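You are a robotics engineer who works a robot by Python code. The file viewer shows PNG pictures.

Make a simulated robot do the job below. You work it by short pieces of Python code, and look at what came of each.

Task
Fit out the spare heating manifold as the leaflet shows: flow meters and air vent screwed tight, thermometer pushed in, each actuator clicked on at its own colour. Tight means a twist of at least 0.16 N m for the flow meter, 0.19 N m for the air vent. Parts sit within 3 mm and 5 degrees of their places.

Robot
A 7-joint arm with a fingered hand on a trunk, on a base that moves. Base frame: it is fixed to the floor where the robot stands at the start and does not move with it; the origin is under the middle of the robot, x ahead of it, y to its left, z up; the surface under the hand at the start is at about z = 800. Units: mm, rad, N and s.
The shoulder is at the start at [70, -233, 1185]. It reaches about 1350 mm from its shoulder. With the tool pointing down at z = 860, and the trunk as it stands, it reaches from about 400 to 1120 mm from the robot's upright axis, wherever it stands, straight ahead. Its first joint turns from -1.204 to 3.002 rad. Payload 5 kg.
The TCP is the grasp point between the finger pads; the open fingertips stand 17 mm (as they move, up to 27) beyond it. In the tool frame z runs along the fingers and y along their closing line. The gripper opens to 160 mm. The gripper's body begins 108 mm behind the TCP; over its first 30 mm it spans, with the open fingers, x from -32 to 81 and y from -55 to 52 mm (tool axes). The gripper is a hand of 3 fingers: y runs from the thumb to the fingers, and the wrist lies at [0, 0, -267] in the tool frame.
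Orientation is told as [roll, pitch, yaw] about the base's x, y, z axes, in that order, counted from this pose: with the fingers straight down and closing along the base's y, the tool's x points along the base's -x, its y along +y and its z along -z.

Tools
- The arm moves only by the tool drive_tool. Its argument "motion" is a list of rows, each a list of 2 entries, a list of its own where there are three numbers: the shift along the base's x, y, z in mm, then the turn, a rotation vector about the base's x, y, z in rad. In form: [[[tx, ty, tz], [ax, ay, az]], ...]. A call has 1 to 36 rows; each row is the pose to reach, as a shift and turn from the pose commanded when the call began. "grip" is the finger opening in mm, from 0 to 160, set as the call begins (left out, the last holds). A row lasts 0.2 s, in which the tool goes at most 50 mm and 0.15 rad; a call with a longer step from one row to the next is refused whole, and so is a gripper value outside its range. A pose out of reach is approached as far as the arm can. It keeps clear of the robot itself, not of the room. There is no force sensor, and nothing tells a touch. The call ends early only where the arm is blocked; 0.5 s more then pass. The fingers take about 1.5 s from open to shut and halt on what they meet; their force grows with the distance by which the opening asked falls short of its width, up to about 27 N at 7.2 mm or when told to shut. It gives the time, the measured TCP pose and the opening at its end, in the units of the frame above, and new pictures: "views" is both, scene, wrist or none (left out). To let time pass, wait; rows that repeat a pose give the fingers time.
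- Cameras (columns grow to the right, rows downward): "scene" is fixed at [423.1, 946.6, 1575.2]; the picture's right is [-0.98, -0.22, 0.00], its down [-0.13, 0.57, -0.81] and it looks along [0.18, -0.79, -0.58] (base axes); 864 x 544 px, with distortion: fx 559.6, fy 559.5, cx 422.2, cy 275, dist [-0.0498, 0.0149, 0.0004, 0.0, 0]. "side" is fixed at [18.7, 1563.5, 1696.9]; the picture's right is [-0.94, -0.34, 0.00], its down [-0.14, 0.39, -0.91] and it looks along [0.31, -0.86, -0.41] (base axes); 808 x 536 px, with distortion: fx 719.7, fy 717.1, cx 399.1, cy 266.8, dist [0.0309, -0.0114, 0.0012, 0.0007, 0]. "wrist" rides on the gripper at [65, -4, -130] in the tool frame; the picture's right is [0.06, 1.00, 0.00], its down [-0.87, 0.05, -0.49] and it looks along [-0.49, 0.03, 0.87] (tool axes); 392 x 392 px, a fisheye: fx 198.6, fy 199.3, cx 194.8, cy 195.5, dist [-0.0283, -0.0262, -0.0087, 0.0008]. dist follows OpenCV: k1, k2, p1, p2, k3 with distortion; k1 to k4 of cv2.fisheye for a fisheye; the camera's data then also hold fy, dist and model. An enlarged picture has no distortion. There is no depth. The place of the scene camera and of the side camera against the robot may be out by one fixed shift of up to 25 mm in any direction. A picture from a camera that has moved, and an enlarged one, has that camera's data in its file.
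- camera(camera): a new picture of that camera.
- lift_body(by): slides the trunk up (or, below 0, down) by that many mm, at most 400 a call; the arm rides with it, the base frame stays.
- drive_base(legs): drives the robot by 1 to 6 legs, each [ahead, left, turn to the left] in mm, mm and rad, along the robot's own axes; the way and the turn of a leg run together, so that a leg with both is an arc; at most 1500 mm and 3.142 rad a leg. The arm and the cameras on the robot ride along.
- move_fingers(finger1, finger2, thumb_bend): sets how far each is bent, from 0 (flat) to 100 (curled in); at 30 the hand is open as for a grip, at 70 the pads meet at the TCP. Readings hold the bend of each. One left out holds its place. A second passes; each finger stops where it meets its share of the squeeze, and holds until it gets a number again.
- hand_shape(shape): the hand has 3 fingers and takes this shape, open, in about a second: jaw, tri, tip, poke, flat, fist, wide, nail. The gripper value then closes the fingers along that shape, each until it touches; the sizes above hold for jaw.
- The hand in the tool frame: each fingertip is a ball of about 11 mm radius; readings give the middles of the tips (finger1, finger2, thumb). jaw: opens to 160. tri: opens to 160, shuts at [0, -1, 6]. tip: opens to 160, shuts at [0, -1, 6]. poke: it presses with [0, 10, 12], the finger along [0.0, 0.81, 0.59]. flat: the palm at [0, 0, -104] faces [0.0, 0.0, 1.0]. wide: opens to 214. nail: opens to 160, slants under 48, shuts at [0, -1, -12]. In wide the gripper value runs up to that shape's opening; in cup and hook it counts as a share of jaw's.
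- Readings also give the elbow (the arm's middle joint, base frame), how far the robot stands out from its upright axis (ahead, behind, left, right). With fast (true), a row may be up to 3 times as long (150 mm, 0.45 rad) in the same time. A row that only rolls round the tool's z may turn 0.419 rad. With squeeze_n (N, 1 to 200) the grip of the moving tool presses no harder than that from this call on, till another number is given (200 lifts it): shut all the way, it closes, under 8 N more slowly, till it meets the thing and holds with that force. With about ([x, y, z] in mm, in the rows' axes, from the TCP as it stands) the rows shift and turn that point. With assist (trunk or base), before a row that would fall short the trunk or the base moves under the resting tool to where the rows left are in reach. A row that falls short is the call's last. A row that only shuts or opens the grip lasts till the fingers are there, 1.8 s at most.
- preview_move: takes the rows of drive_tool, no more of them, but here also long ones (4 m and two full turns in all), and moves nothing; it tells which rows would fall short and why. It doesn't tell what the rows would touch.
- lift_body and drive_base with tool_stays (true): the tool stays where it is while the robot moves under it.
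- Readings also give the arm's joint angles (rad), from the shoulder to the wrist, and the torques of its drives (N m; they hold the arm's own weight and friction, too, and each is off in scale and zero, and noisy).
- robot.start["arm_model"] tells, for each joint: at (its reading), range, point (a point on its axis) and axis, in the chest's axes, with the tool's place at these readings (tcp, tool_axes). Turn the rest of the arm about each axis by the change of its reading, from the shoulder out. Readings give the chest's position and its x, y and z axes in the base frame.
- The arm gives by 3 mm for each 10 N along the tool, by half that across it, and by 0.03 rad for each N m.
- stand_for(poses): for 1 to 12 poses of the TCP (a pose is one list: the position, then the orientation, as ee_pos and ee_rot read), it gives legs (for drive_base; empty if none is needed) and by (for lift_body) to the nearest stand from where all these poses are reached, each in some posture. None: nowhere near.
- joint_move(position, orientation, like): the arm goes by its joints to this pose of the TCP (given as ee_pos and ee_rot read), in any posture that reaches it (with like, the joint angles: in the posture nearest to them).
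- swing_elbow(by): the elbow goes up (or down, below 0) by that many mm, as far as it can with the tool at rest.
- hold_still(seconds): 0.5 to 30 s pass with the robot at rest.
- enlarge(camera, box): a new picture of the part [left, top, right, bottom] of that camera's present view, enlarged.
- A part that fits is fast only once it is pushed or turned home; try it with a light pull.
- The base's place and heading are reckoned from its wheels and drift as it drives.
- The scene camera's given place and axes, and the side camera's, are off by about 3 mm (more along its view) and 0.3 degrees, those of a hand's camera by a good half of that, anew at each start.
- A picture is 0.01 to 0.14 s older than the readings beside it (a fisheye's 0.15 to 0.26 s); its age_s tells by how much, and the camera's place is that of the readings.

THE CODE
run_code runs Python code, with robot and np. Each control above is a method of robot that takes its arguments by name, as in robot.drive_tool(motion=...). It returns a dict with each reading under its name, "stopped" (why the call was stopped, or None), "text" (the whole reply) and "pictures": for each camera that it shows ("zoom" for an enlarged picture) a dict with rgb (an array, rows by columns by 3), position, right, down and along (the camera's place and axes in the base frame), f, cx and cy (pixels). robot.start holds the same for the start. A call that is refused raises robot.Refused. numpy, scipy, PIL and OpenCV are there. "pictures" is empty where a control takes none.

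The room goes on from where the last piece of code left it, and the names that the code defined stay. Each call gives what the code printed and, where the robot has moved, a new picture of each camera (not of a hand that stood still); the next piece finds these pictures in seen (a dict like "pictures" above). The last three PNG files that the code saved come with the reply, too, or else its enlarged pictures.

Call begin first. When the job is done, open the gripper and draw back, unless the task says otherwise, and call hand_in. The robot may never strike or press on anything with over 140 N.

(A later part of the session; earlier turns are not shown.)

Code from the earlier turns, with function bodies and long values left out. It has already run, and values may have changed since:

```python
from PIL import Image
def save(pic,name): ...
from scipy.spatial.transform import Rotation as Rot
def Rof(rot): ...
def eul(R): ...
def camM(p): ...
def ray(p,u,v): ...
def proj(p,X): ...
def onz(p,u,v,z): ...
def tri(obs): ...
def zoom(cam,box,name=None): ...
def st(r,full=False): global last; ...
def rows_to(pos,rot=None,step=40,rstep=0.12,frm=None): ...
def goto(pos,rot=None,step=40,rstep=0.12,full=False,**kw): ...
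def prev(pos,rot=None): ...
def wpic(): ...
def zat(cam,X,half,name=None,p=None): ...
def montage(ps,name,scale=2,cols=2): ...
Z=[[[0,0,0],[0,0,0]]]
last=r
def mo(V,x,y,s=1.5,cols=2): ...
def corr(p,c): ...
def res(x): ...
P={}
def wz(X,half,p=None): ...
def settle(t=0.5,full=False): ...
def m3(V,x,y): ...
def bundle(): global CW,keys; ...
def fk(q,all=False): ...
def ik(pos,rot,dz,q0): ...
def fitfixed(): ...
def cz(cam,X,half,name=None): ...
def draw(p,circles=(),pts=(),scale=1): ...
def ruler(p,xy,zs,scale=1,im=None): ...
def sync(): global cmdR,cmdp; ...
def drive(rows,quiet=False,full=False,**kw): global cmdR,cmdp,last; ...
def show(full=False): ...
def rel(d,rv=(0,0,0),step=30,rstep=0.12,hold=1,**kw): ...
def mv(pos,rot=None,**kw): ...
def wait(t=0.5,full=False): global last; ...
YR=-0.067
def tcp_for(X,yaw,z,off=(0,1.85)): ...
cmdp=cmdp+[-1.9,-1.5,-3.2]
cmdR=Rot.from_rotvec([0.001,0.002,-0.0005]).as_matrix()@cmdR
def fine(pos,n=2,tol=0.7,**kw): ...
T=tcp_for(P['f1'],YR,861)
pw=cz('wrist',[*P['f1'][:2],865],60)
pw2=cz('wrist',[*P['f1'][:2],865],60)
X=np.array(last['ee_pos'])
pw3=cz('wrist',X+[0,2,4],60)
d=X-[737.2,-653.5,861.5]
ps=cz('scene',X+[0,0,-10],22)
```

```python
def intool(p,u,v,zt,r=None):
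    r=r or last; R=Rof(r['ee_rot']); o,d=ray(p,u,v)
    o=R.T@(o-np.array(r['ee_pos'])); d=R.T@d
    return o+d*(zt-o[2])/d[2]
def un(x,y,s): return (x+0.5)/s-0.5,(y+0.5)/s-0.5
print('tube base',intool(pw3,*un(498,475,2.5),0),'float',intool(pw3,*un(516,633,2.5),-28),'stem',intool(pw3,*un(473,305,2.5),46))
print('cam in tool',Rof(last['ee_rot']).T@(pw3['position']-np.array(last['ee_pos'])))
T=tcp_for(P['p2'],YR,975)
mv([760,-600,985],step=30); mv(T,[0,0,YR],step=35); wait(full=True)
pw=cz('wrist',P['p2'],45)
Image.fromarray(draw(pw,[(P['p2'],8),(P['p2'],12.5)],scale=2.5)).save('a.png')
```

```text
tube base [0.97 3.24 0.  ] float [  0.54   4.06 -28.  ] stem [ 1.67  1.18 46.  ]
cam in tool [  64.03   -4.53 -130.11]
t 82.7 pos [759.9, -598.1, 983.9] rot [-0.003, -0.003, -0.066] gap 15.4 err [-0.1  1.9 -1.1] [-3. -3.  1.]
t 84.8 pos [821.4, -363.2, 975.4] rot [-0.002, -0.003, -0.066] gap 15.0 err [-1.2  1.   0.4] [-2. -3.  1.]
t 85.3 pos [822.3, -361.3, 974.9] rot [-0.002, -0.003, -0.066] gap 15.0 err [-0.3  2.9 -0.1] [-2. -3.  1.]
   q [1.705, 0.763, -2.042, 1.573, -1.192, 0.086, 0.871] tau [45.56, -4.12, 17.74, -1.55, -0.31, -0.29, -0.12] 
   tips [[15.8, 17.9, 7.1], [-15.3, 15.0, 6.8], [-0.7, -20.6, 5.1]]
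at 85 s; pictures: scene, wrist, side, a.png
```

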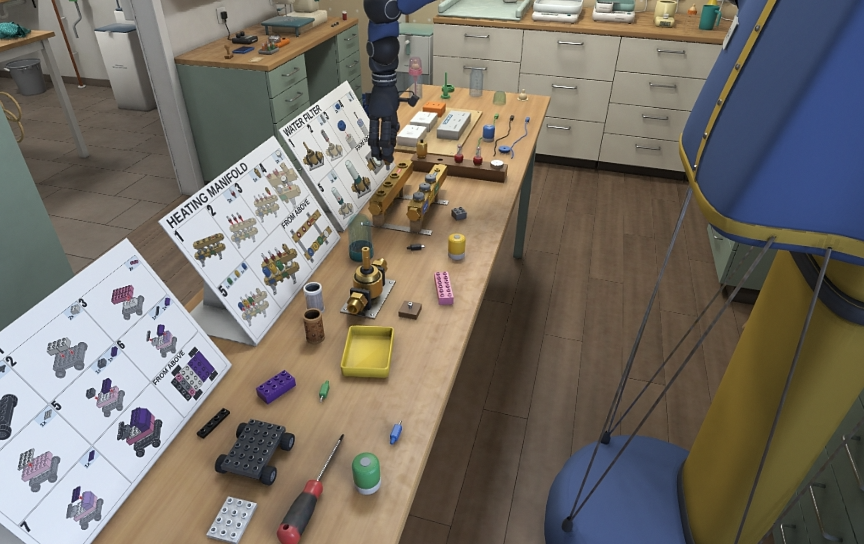

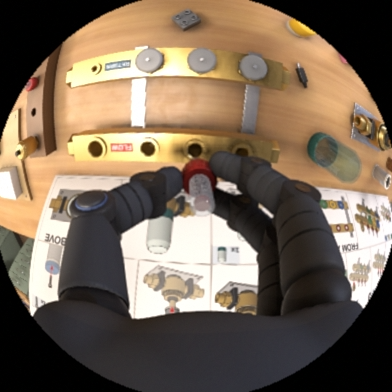

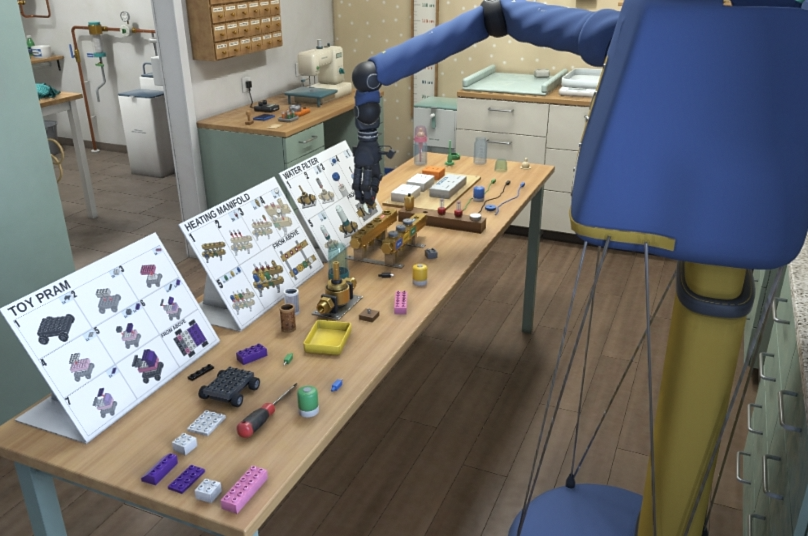

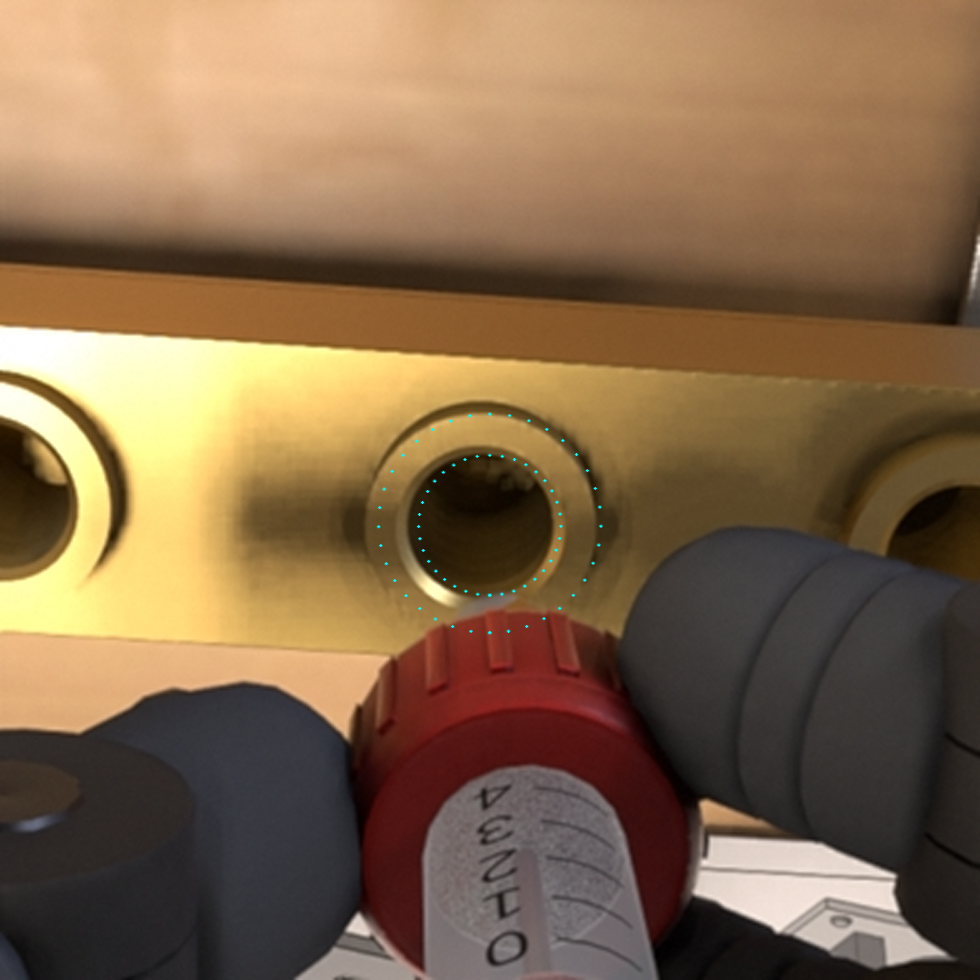

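```python
def handpose(X,yaw,a,u):
    # hand pose that puts tool point a at X with tool direction u straight down
    u=np.array(u,float);u/=np.linalg.norm(u); ax=np.cross(u,[0,0,1.]); s=np.linalg.norm(ax)
    Rc=Rot.from_rotvec(ax/s*np.arcsin(s)).as_matrix() if s>1e-9 else np.eye(3)
    R=Rof([0,0,yaw])@Rc
    return np.array(X,float)-R@np.array(a,float),eul(R)
def w(a,r=None):
    r=r or last; return np.array(r['ee_pos'])+Rof(r['ee_rot'])@np.array(a,float)
A=np.array([1.35,2.2,26]);U=np.array([0.012,-0.039,1])
P['p2']=np.array([822.8,-362.9,888.0])
T,E=handpose(P['p2']+[0,0,27],YR,A,U); print(T,E)
mv(T,E,step=10); wait(1.0); fine(T); wait(1.0,full=True)
print('thread at',w(A))
pw=cz('wrist',P['p2']+[0,0,10],36)
Image.fromarray(draw(pw,[(P['p2'],8),(P['p2'],13),(w(A+U*20),4.5),(w(A-U*26),13)],scale=2.5)).save('a.png')
ps=cz('scene',P['p2']+[0,0,15],18); Image.fromarray(ruler(ps,P['p2'],range(890,930,10),1.4,draw(ps,[(P['p2'],13)],scale=1.4))).save('b.png')
ps=cz('side',P['p2']+[0,0,15],18); Image.fromarray(ruler(ps,P['p2'],range(890,930,10),1.4,draw(ps,[(P['p2'],13)],scale=1.4))).save('c.png')
```

```text
[ 823.62 -366.17  940.91] [ 0.04 -0.01 -0.07]
t 86.4 pos [823.8, -364.3, 941.9] rot [0.036, -0.014, -0.067] gap 15.0 err [0.2 1.9 1. ] [-3. -2.  0.]
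t 87.4 pos [822.9, -363.9, 941.8] rot [0.039, -0.015, -0.066] gap 15.0 err [-0.7  2.3  0.9] [-0. -3.  1.]
t 88.3 pos [824.9, -367.1, 941.2] rot [0.039, -0.015, -0.066] gap 15.1 err [0.6 1.1 1.1] [-0. -3.  1.]
t 89.1 pos [824.2, -366.5, 940.5] rot [0.039, -0.015, -0.066] gap 15.1 err [1.1 0.9 0.7] [-0. -3.  1.]
t 90.1 pos [824.3, -366.5, 940.4] rot [0.039, -0.015, -0.066] gap 15.1 err [1.2 0.9 0.6] [-0. -3.  1.]
   q [1.653, 0.782, -2.033, 1.553, -1.131, 0.072, 0.84] tau [44.65, -2.7, 17.62, -2.38, -0.06, -0.34, -0.04] 
   tips [[15.8, 17.9, 7.1], [-15.3, 15.0, 6.8], [-0.7, -20.6, 5.1]]
thread at [ 823.55 -363.23  914.49]
at 90 s; pictures: scene, wrist, side, a.png, b.png, c.png
```

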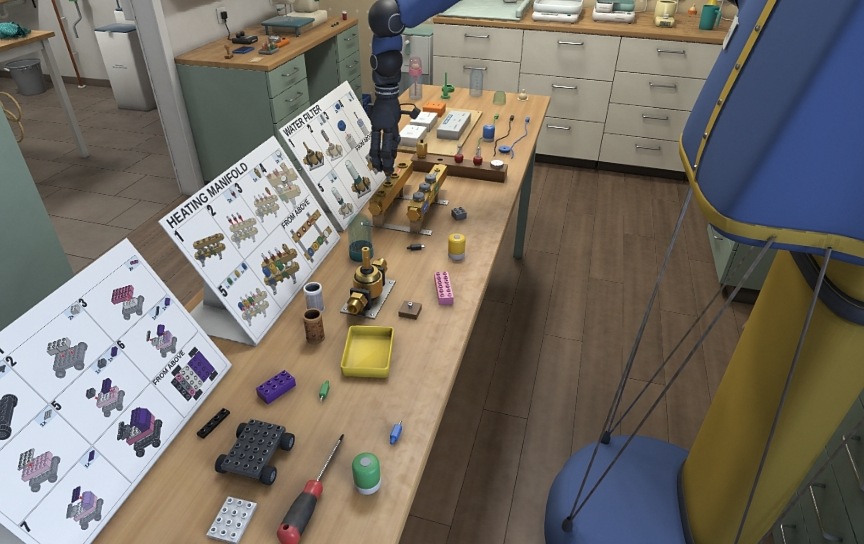

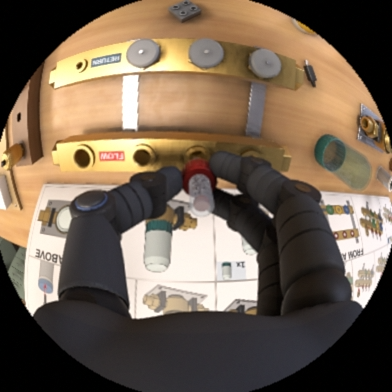

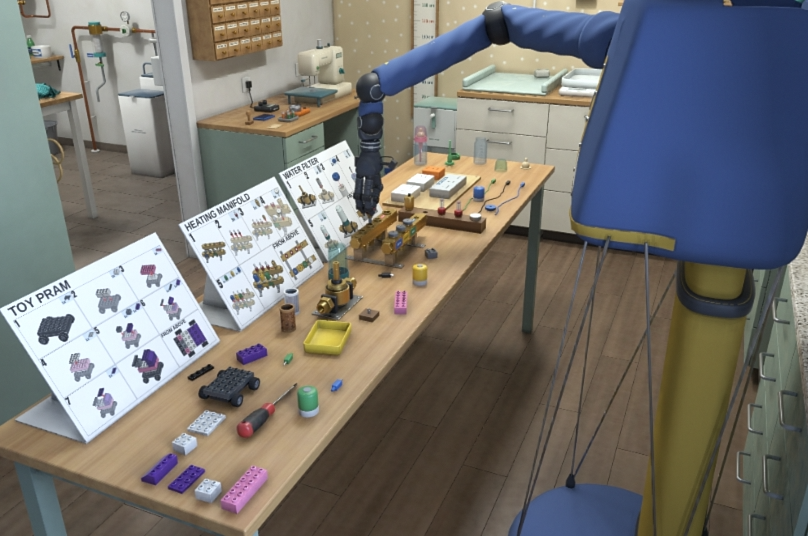

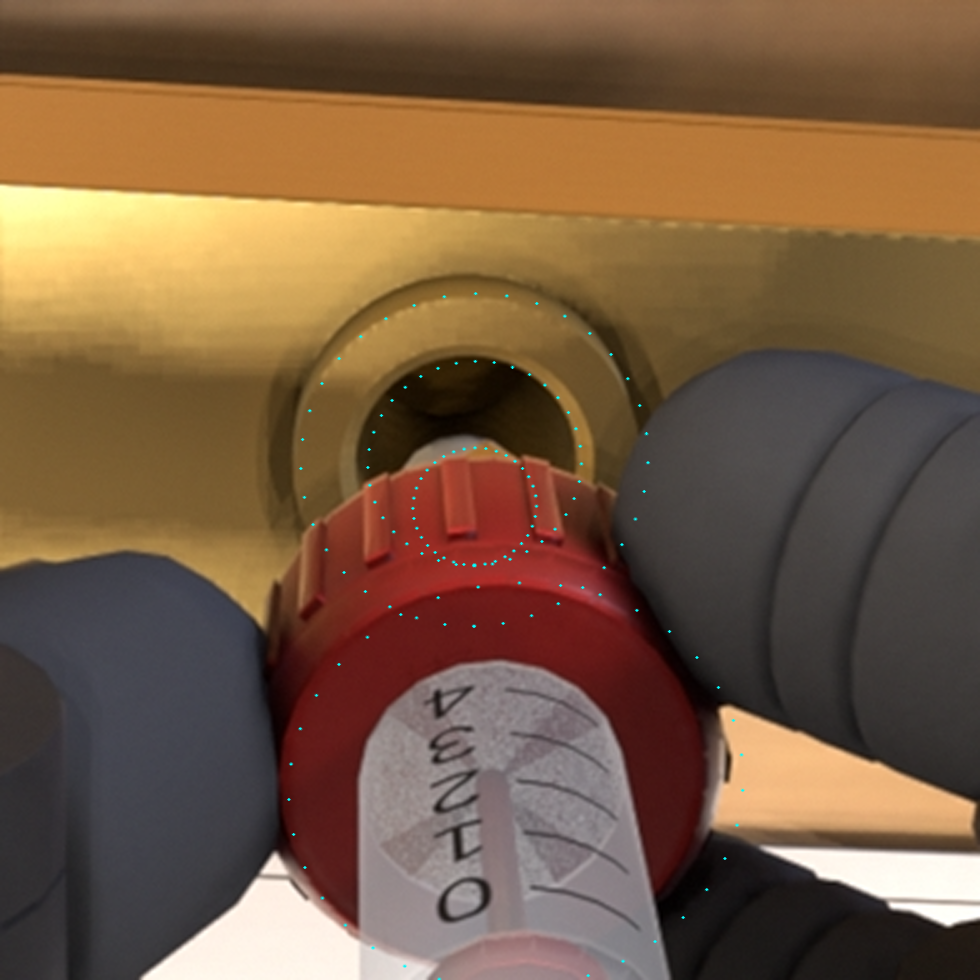

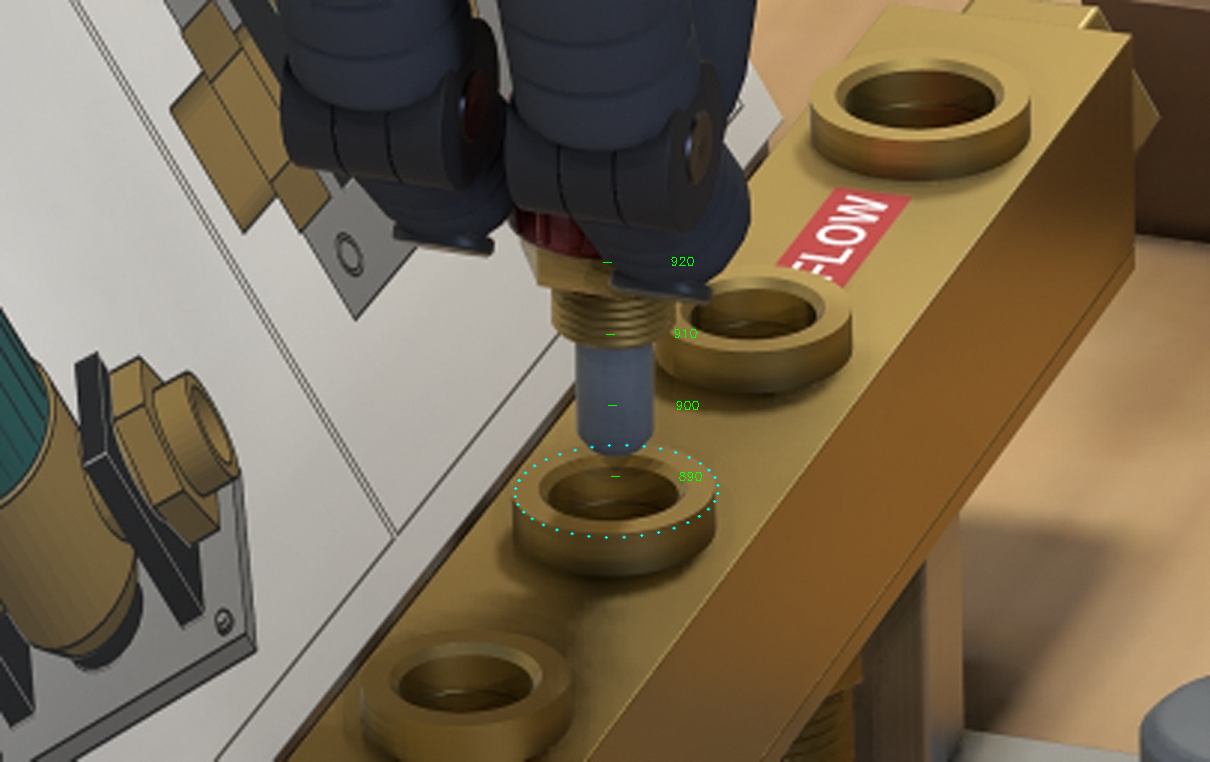

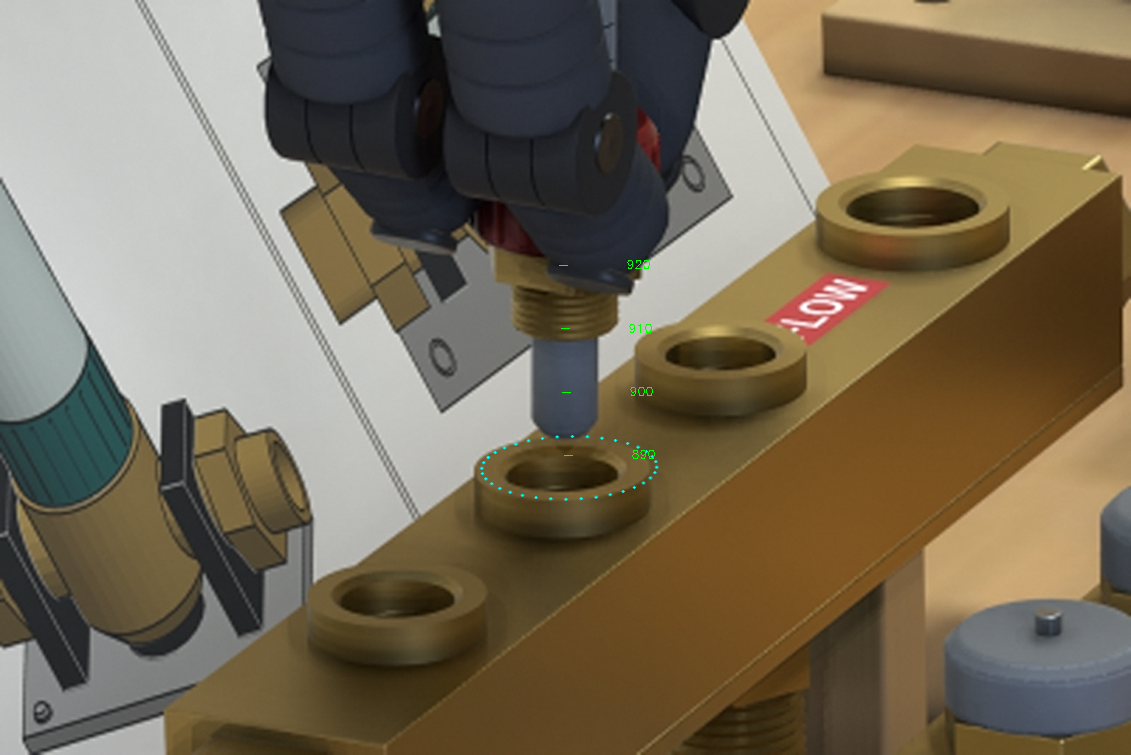

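```python
rel([-0.2,0.2,-19],step=4,hold=3)
for i in range(4):
    rel([0,0,-1.5],hold=3); print(last['joint torques'])
wait(0.6,True)
def look(X,half=18,zs=None):
    pw=cz('wrist',np.array(X)+[0,0,22],45); Image.fromarray(draw(pw,scale=2)).save('a.png')
    ps=cz('side',np.array(X)+[0,0,15],half); Image.fromarray(ruler(ps,X,zs or range(890,930,10),1.4)).save('b.png')
    return pw,ps
pw,ps=look(P['p2'])
```

```text
t 91.8 pos [823.3, -365.9, 921.4] rot [0.039, -0.015, -0.066] gap 15.1 err [0.4 1.3 0.6] [-0. -3.  1.]
t 92.7 pos [823.8, -365.6, 921.0] rot [0.039, -0.015, -0.066] gap 15.1 err [0.9 1.6 1.7] [-0. -3.  1.]
[45.3, -2.06, 18.09, -0.14, -0.01, -0.41, 0.07]
t 93.6 pos [823.3, -366.4, 919.5] rot [0.039, -0.015, -0.066] gap 15.1 err [0.4 0.8 1.7] [-0. -3.  1.]
[45.38, -1.03, 16.27, -0.96, -0.13, -0.3, -0.1]
t 94.5 pos [822.2, -367.2, 917.4] rot [0.039, -0.015, -0.066] gap 15.2 err [-0.7 -0.   1.1] [-0. -3.  1.]
[43.86, -0.45, 16.52, -0.63, -0.24, -0.51, -0.05]
t 95.4 pos [823.0, -366.8, 916.3] rot [0.039, -0.016, -0.067] gap 15.1 err [0.1 0.4 1.5] [-0. -4.  0.]
[42.71, -1.24, 14.46, -0.9, -0.68, -0.64, 0.02]
t 96.0 pos [823.0, -366.8, 916.3] rot [0.039, -0.016, -0.067] gap 15.1 err [0.1 0.4 1.5] [-0. -4.  0.]
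   q [1.618, 0.775, -2.039, 1.531, -1.098, 0.058, 0.827] tau [42.28, -2.26, 14.82, -1.93, -0.68, -0.66, -0.07] 
   tips [[14.7, 19.0, 6.0], [-15.3, 15.0, 6.8], [-0.7, -20.6, 5.1]]
at 96 s; pictures: scene, wrist, side, a.png, b.png
```

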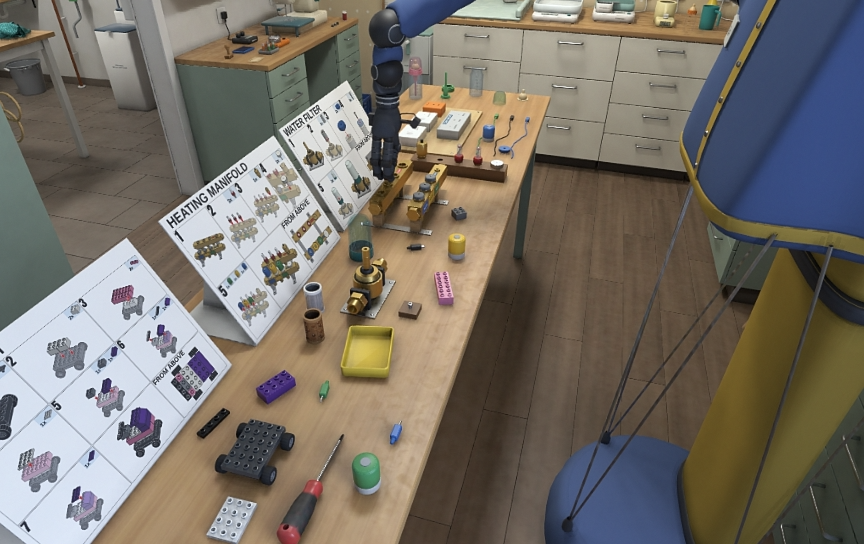

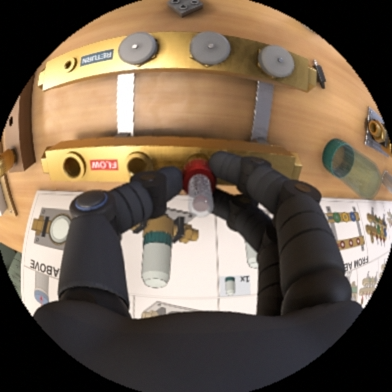

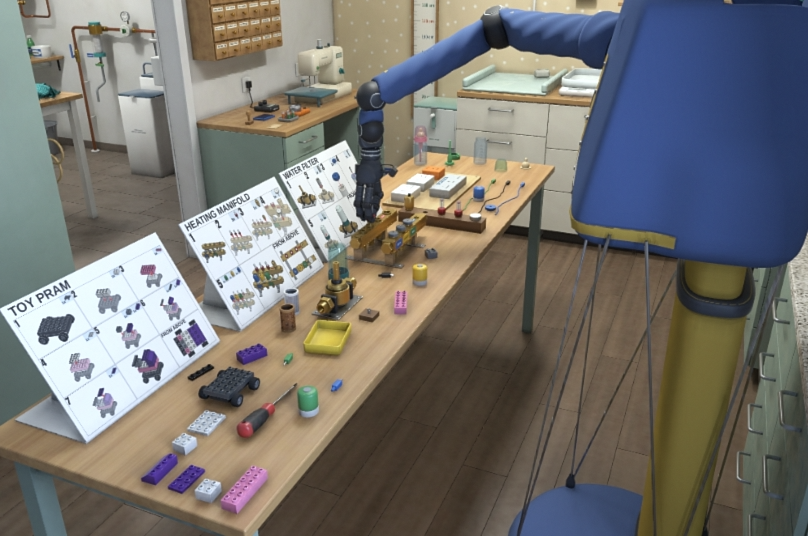

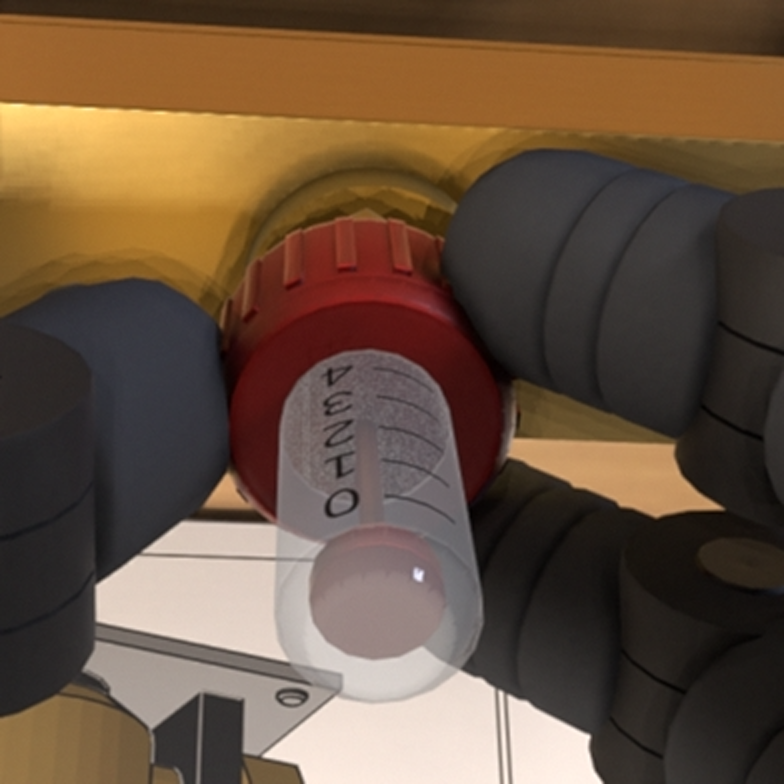

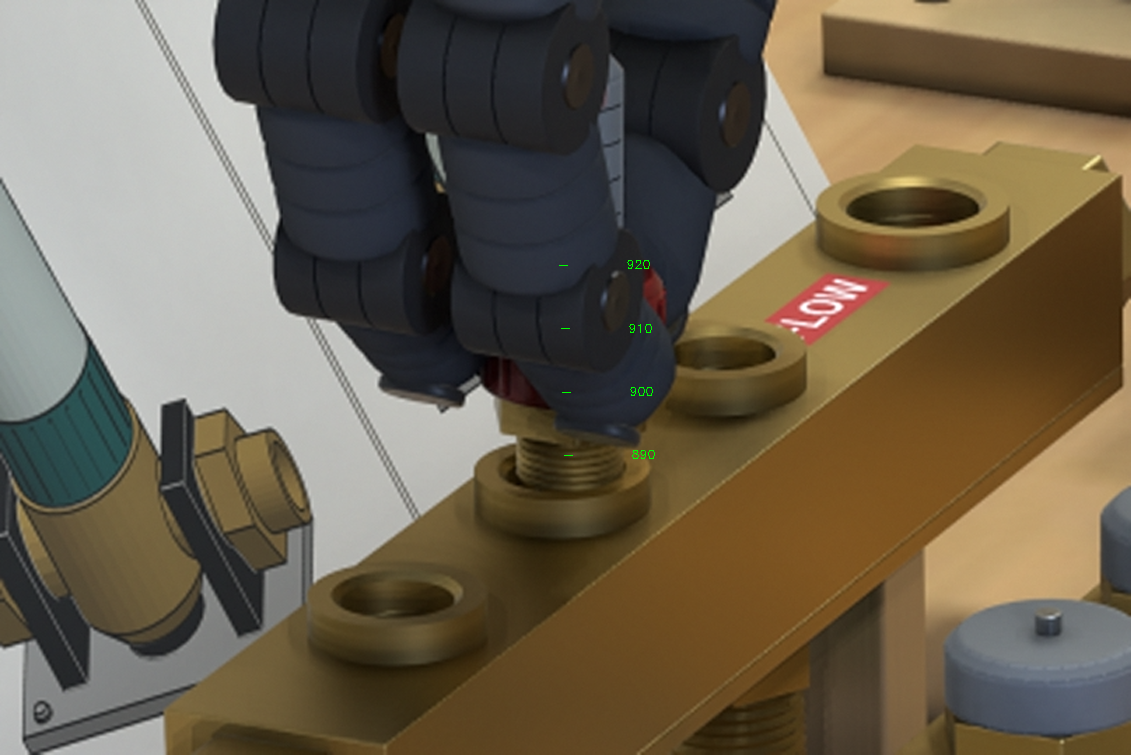

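```python
def tau(n=8):
    global last
    ts=[]
    for i in range(n):
        r=robot.hold_still(seconds=0.5); ts.append(r['joint torques'])
    last=r
    return np.mean(ts,0)
def wrench(dt):
    p,R,pts,axs=fk(np.array(last['joint angles']),True)
    J=np.array([np.cross(axs[i],(p-pts[i])/1000) for i in range(7)])
    W=1/np.array([0.6,0.8,0.6,0.6,0.08,0.08,0.08])
    return -np.linalg.lstsq(J*W[:,None],dt*W,rcond=None)[0]   # force of the world on the tool
t0=np.array([45.2,-1.6,17.4,-0.9,-0.1,-0.35,0])
t=tau(4);print(t,wrench(t-t0))
rel([0.8,0.3,0],hold=3);t=tau(4);print(t,wrench(t-t0))
rel([0,0,-1.5],hold=3);t=tau(4);print(t,wrench(t-t0))
show(True)
pw,ps=look(P['p2'])
```

```text
[43.15 -0.43 14.47 -1.56 -0.71 -0.59  0.05] [0.48 1.8  2.93]
t 98.9 pos [824.1, -366.4, 913.9] rot [0.037, -0.017, -0.067] gap 14.4 err [ 0.4  0.5 -0.9] [-2. -5.  0.]
[45.49  0.3  15.04 -3.05 -1.   -1.02 -0.03] [0.03 3.61 0.15]
t 101.8 pos [824.1, -366.4, 913.8] rot [0.037, -0.017, -0.067] gap 14.4 err [0.4 0.5 0.5] [-2. -5.  0.]
[43.89  0.57 13.44 -2.65 -1.35 -0.77  0.03] [1.32 3.61 1.68]
t 103.8 pos [824.1, -366.4, 913.8] rot [0.037, -0.017, -0.067] gap 14.4 err [0.4 0.5 0.5] [-2. -5.  0.]
   q [1.614, 0.771, -2.039, 1.527, -1.096, 0.056, 0.827] tau [44.13, 0.51, 13.02, -2.27, -1.42, -0.8, -0.02] 
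   tips [[15.3, 18.9, 6.6], [-15.1, 15.2, 5.9], [-0.4, -19.8, 3.5]]
at 104 s; pictures: scene, wrist, side, a.png, b.png
```

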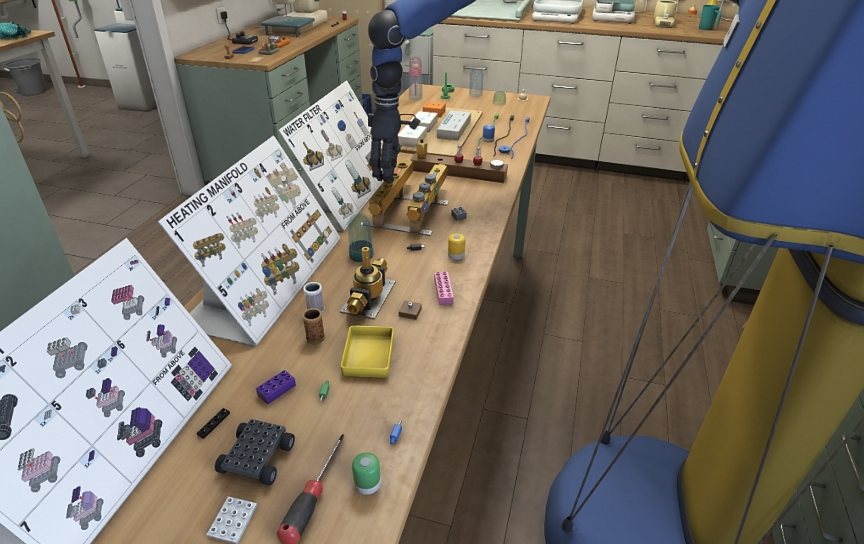

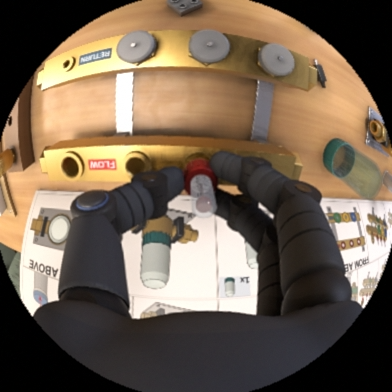

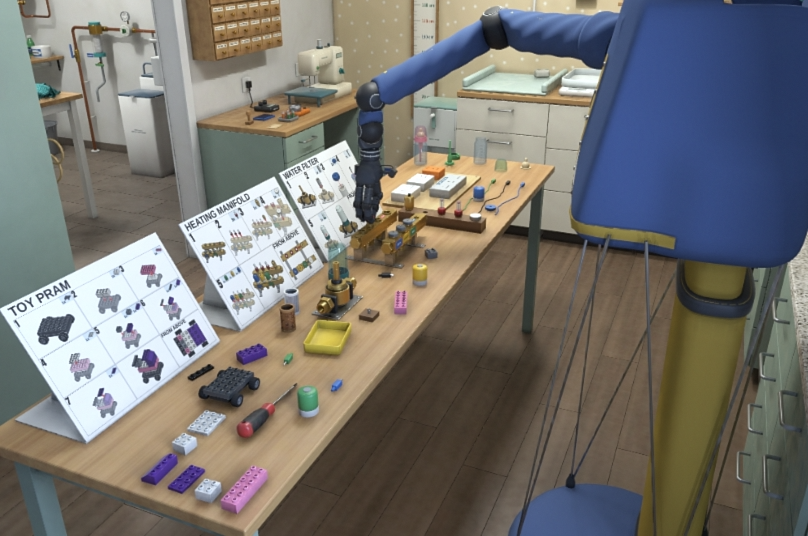

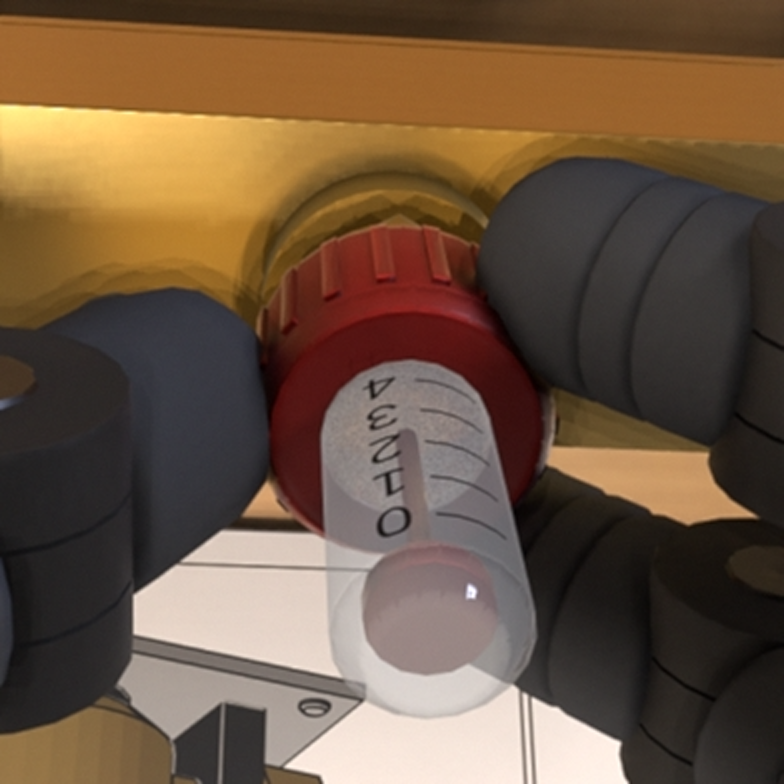

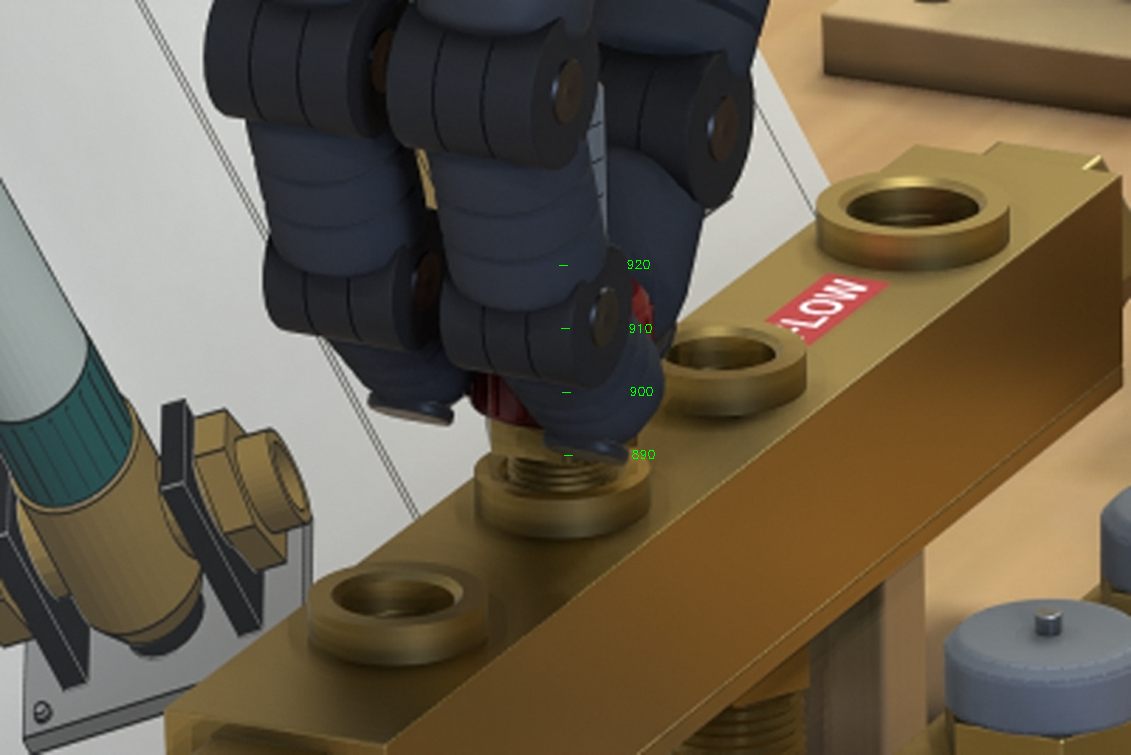

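```python
print(onz(pw,*un(406,428,2),914),onz(pw,*un(430,615,2),942))
print(intool(pw,*un(406,428,2),0),intool(pw,*un(430,615,2),-28))
rel([0,0.8,0],hold=3);t=tau(3);print(t,wrench(t-t0))
drive(Z,grip=34); wait(0.6,True)
t=tau(3);print(t,wrench(t-t0))
pw,ps=look(P['p2'])
Image.fromarray(draw(pw,[([*P['p2'][:2],913],13),([*P['p2'][:2],942],5),(P['p2'],13)],scale=2)).save('a.png')
```

```text
[ 823.34 -361.83  914.  ] [ 824.7  -361.91  942.  ]
[1.04 4.52 0.  ] [ -0.78   5.56 -28.  ]
t 104.7 pos [824.1, -366.4, 913.6] rot [0.037, -0.017, -0.067] gap 15.2 err [ 0.4 -0.3  0.3] [-2. -5.  0.]
[43.9   0.9  13.65 -2.05 -1.52 -0.75 -0.04] [1.76 3.82 1.2 ]
t 107.7 pos [823.3, -366.6, 913.4] rot [0.037, -0.017, -0.067] gap 35.2 err [-0.4 -0.5  0.1] [-2. -5.  0.]
t 108.3 pos [823.3, -366.5, 913.5] rot [0.037, -0.017, -0.067] gap 34.3 err [-0.4 -0.4  0.2] [-2. -5.  0.]
   q [1.613, 0.77, -2.039, 1.525, -1.096, 0.056, 0.827] tau [45.89, -1.54, 16.71, -0.78, -0.02, -0.31, -0.09] 
   tips [[15.0, 27.8, 6.5], [-15.2, 28.2, 6.9], [0.0, -28.5, 4.6]]
[44.75 -1.81 16.14 -0.54 -0.07 -0.26  0.06] [ 0.15 -0.3   1.12]
at 110 s; pictures: scene, wrist, side, b.png, a.png
```

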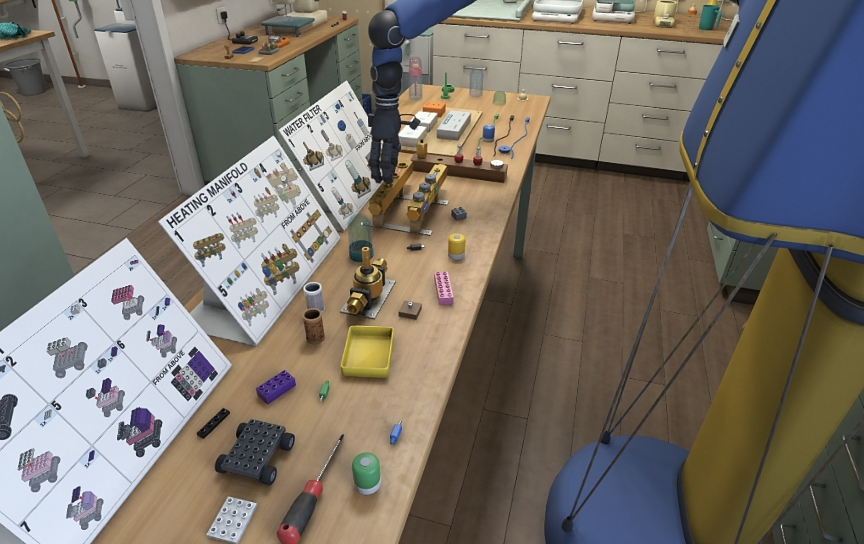

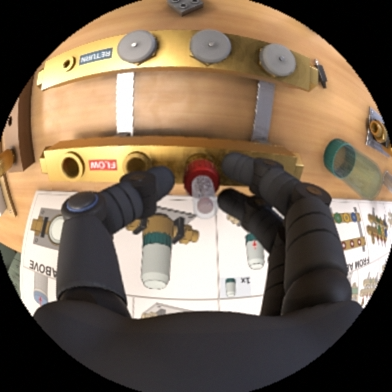

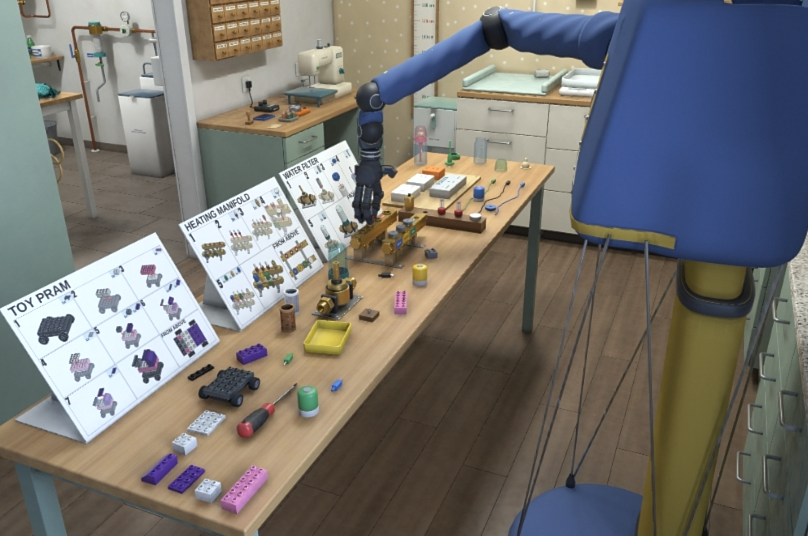

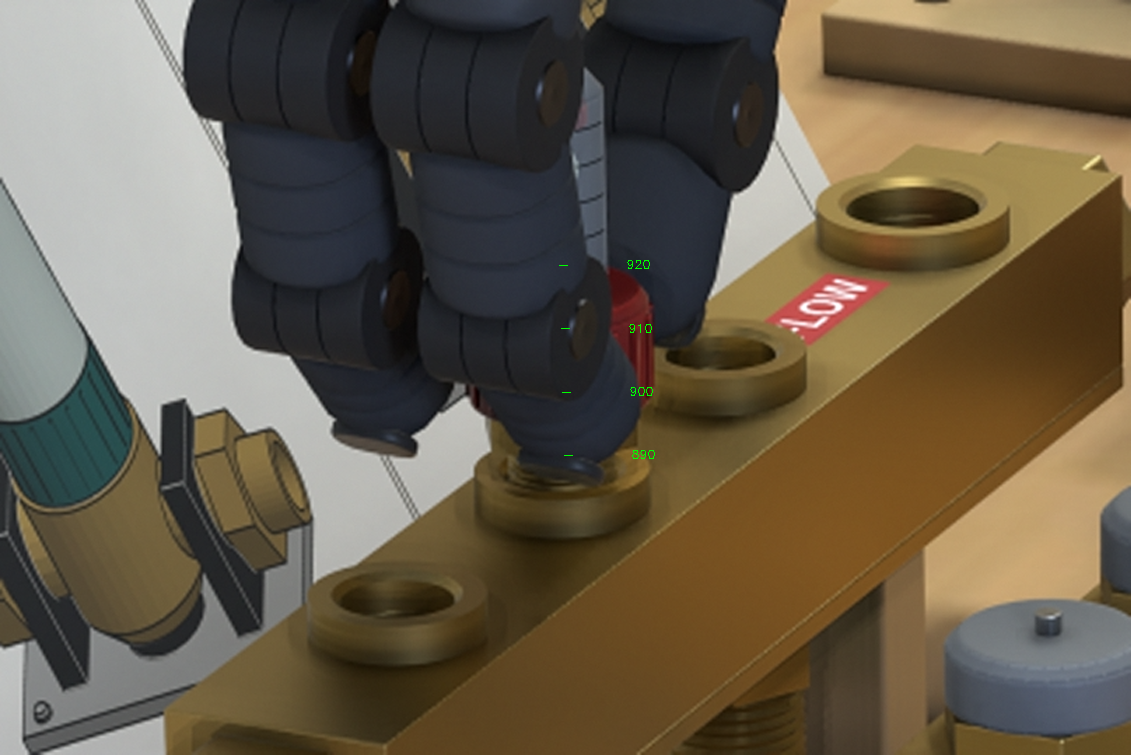

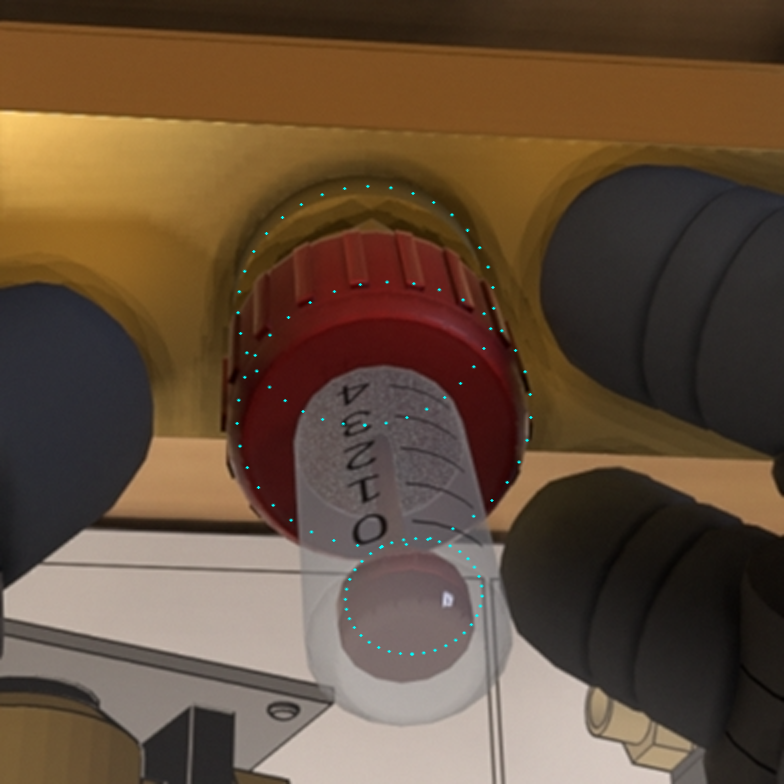

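```python
P['p2']=np.array([823.3,-362.6,887.5])
OFF=(0.8,3.0)
T=tcp_for(P['p2'],YR,914,OFF)
mv(T,[0,0,YR],grip=42,hold=3); wait(0.8)
yaw=YR
def spin(da,dz=0,X=None,rstep=0.14,hold=2,**kw):
    # turn about the vertical line through tool point OFF
    global yaw
    ab=cmdR@np.array([OFF[0],OFF[1],0]); n=max(1,int(np.ceil(abs(da)/rstep)))
    rows=[[np.array([0,0,dz])*(i+1)/n,np.array([0,0,da])*(i+1)/n] for i in range(n)]
    yaw+=da
    return drive(rows+[rows[-1]]*hold,about=ab.tolist(),**kw)
CAL=[]
def cal():
    p=cz('wrist',[*P['p2'][:2],915],42); CAL.append((p,last)); print('axis at',w([*OFF,0]))
cal()
for da in (1.2,1.2,1.2):
    spin(da); wait(0.8,True); cal()
montage([draw(p,[([*P['p2'][:2],913],13),([*P['p2'][:2],941],5),(P['p2'],13)],scale=1.6) for p,_ in CAL],'a.png',1)
```

```text
t 110.9 pos [823.6, -366.2, 914.4] rot [-0.005, -0.002, -0.066] gap 43.2 err [-0.3 -0.6  0.4] [-5. -2.  1.]
t 111.7 pos [823.7, -366.1, 914.4] rot [-0.005, -0.002, -0.066] gap 43.2 err [-0.2 -0.5  0.4] [-5. -2.  1.]
axis at [ 823.1  -363.05  914.38]
t 114.1 pos [826.2, -361.6, 913.8] rot [-0.001, -0.003, 1.131] gap 43.2 err [-0.2  1.5 -0.2] [ 2. -2. -2.]
t 114.9 pos [826.2, -361.8, 913.9] rot [-0.001, -0.003, 1.13] gap 43.2 err [-0.2  1.3 -0.1] [ 2. -2. -3.]
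   q [1.693, 0.709, -2.182, 1.524, -1.04, 0.11, -0.312] tau [46.21, -3.84, 15.22, -1.72, -0.01, -0.41, -0.01] 
   tips [[14.6, 32.0, 6.0], [-14.7, 31.9, 6.6], [-0.1, -33.4, 3.6]]
axis at [ 823.15 -361.24  913.89]
t 117.1 pos [825.0, -360.0, 914.8] rot [-0.002, -0.005, 2.334] gap 43.2 err [ 0.1 -0.1  0.8] [5. 2. 1.]
t 117.9 pos [824.7, -359.8, 915.3] rot [-0.002, -0.005, 2.332] gap 43.2 err [-0.2  0.1  1.3] [ 5.  2. -1.]
   q [1.689, 0.71, -2.173, 1.527, -1.047, 0.11, -1.51] tau [46.26, -2.97, 15.53, -2.36, -0.14, -0.45, 0.14] 
   tips [[14.6, 32.0, 6.0], [-14.7, 31.9, 6.6], [-0.1, -33.4, 3.6]]
axis at [ 823.08 -362.45  915.29]
t 120.2 pos [822.5, -359.3, 915.9] rot [-0.008, -0.006, -2.752] gap 43.2 err [1.1 0.8 1.9] [ 5.  9. -2.]
t 121.0 pos [822.4, -359.3, 915.8] rot [-0.006, -0.008, -2.752] gap 43.2 err [1.  0.8 1.8] [ 3. 10. -2.]
   q [1.728, 0.695, -2.231, 1.541, -1.018, 0.14, -2.688] tau [45.79, -3.88, 14.99, -2.86, -0.36, -0.4, 0.09] 
   tips [[14.6, 32.0, 6.0], [-14.7, 31.9, 6.6], [-0.1, -33.4, 3.6]]
axis at [ 824.28 -361.77  915.78]
at 121 s; pictures: scene, wrist, side, a.png
```

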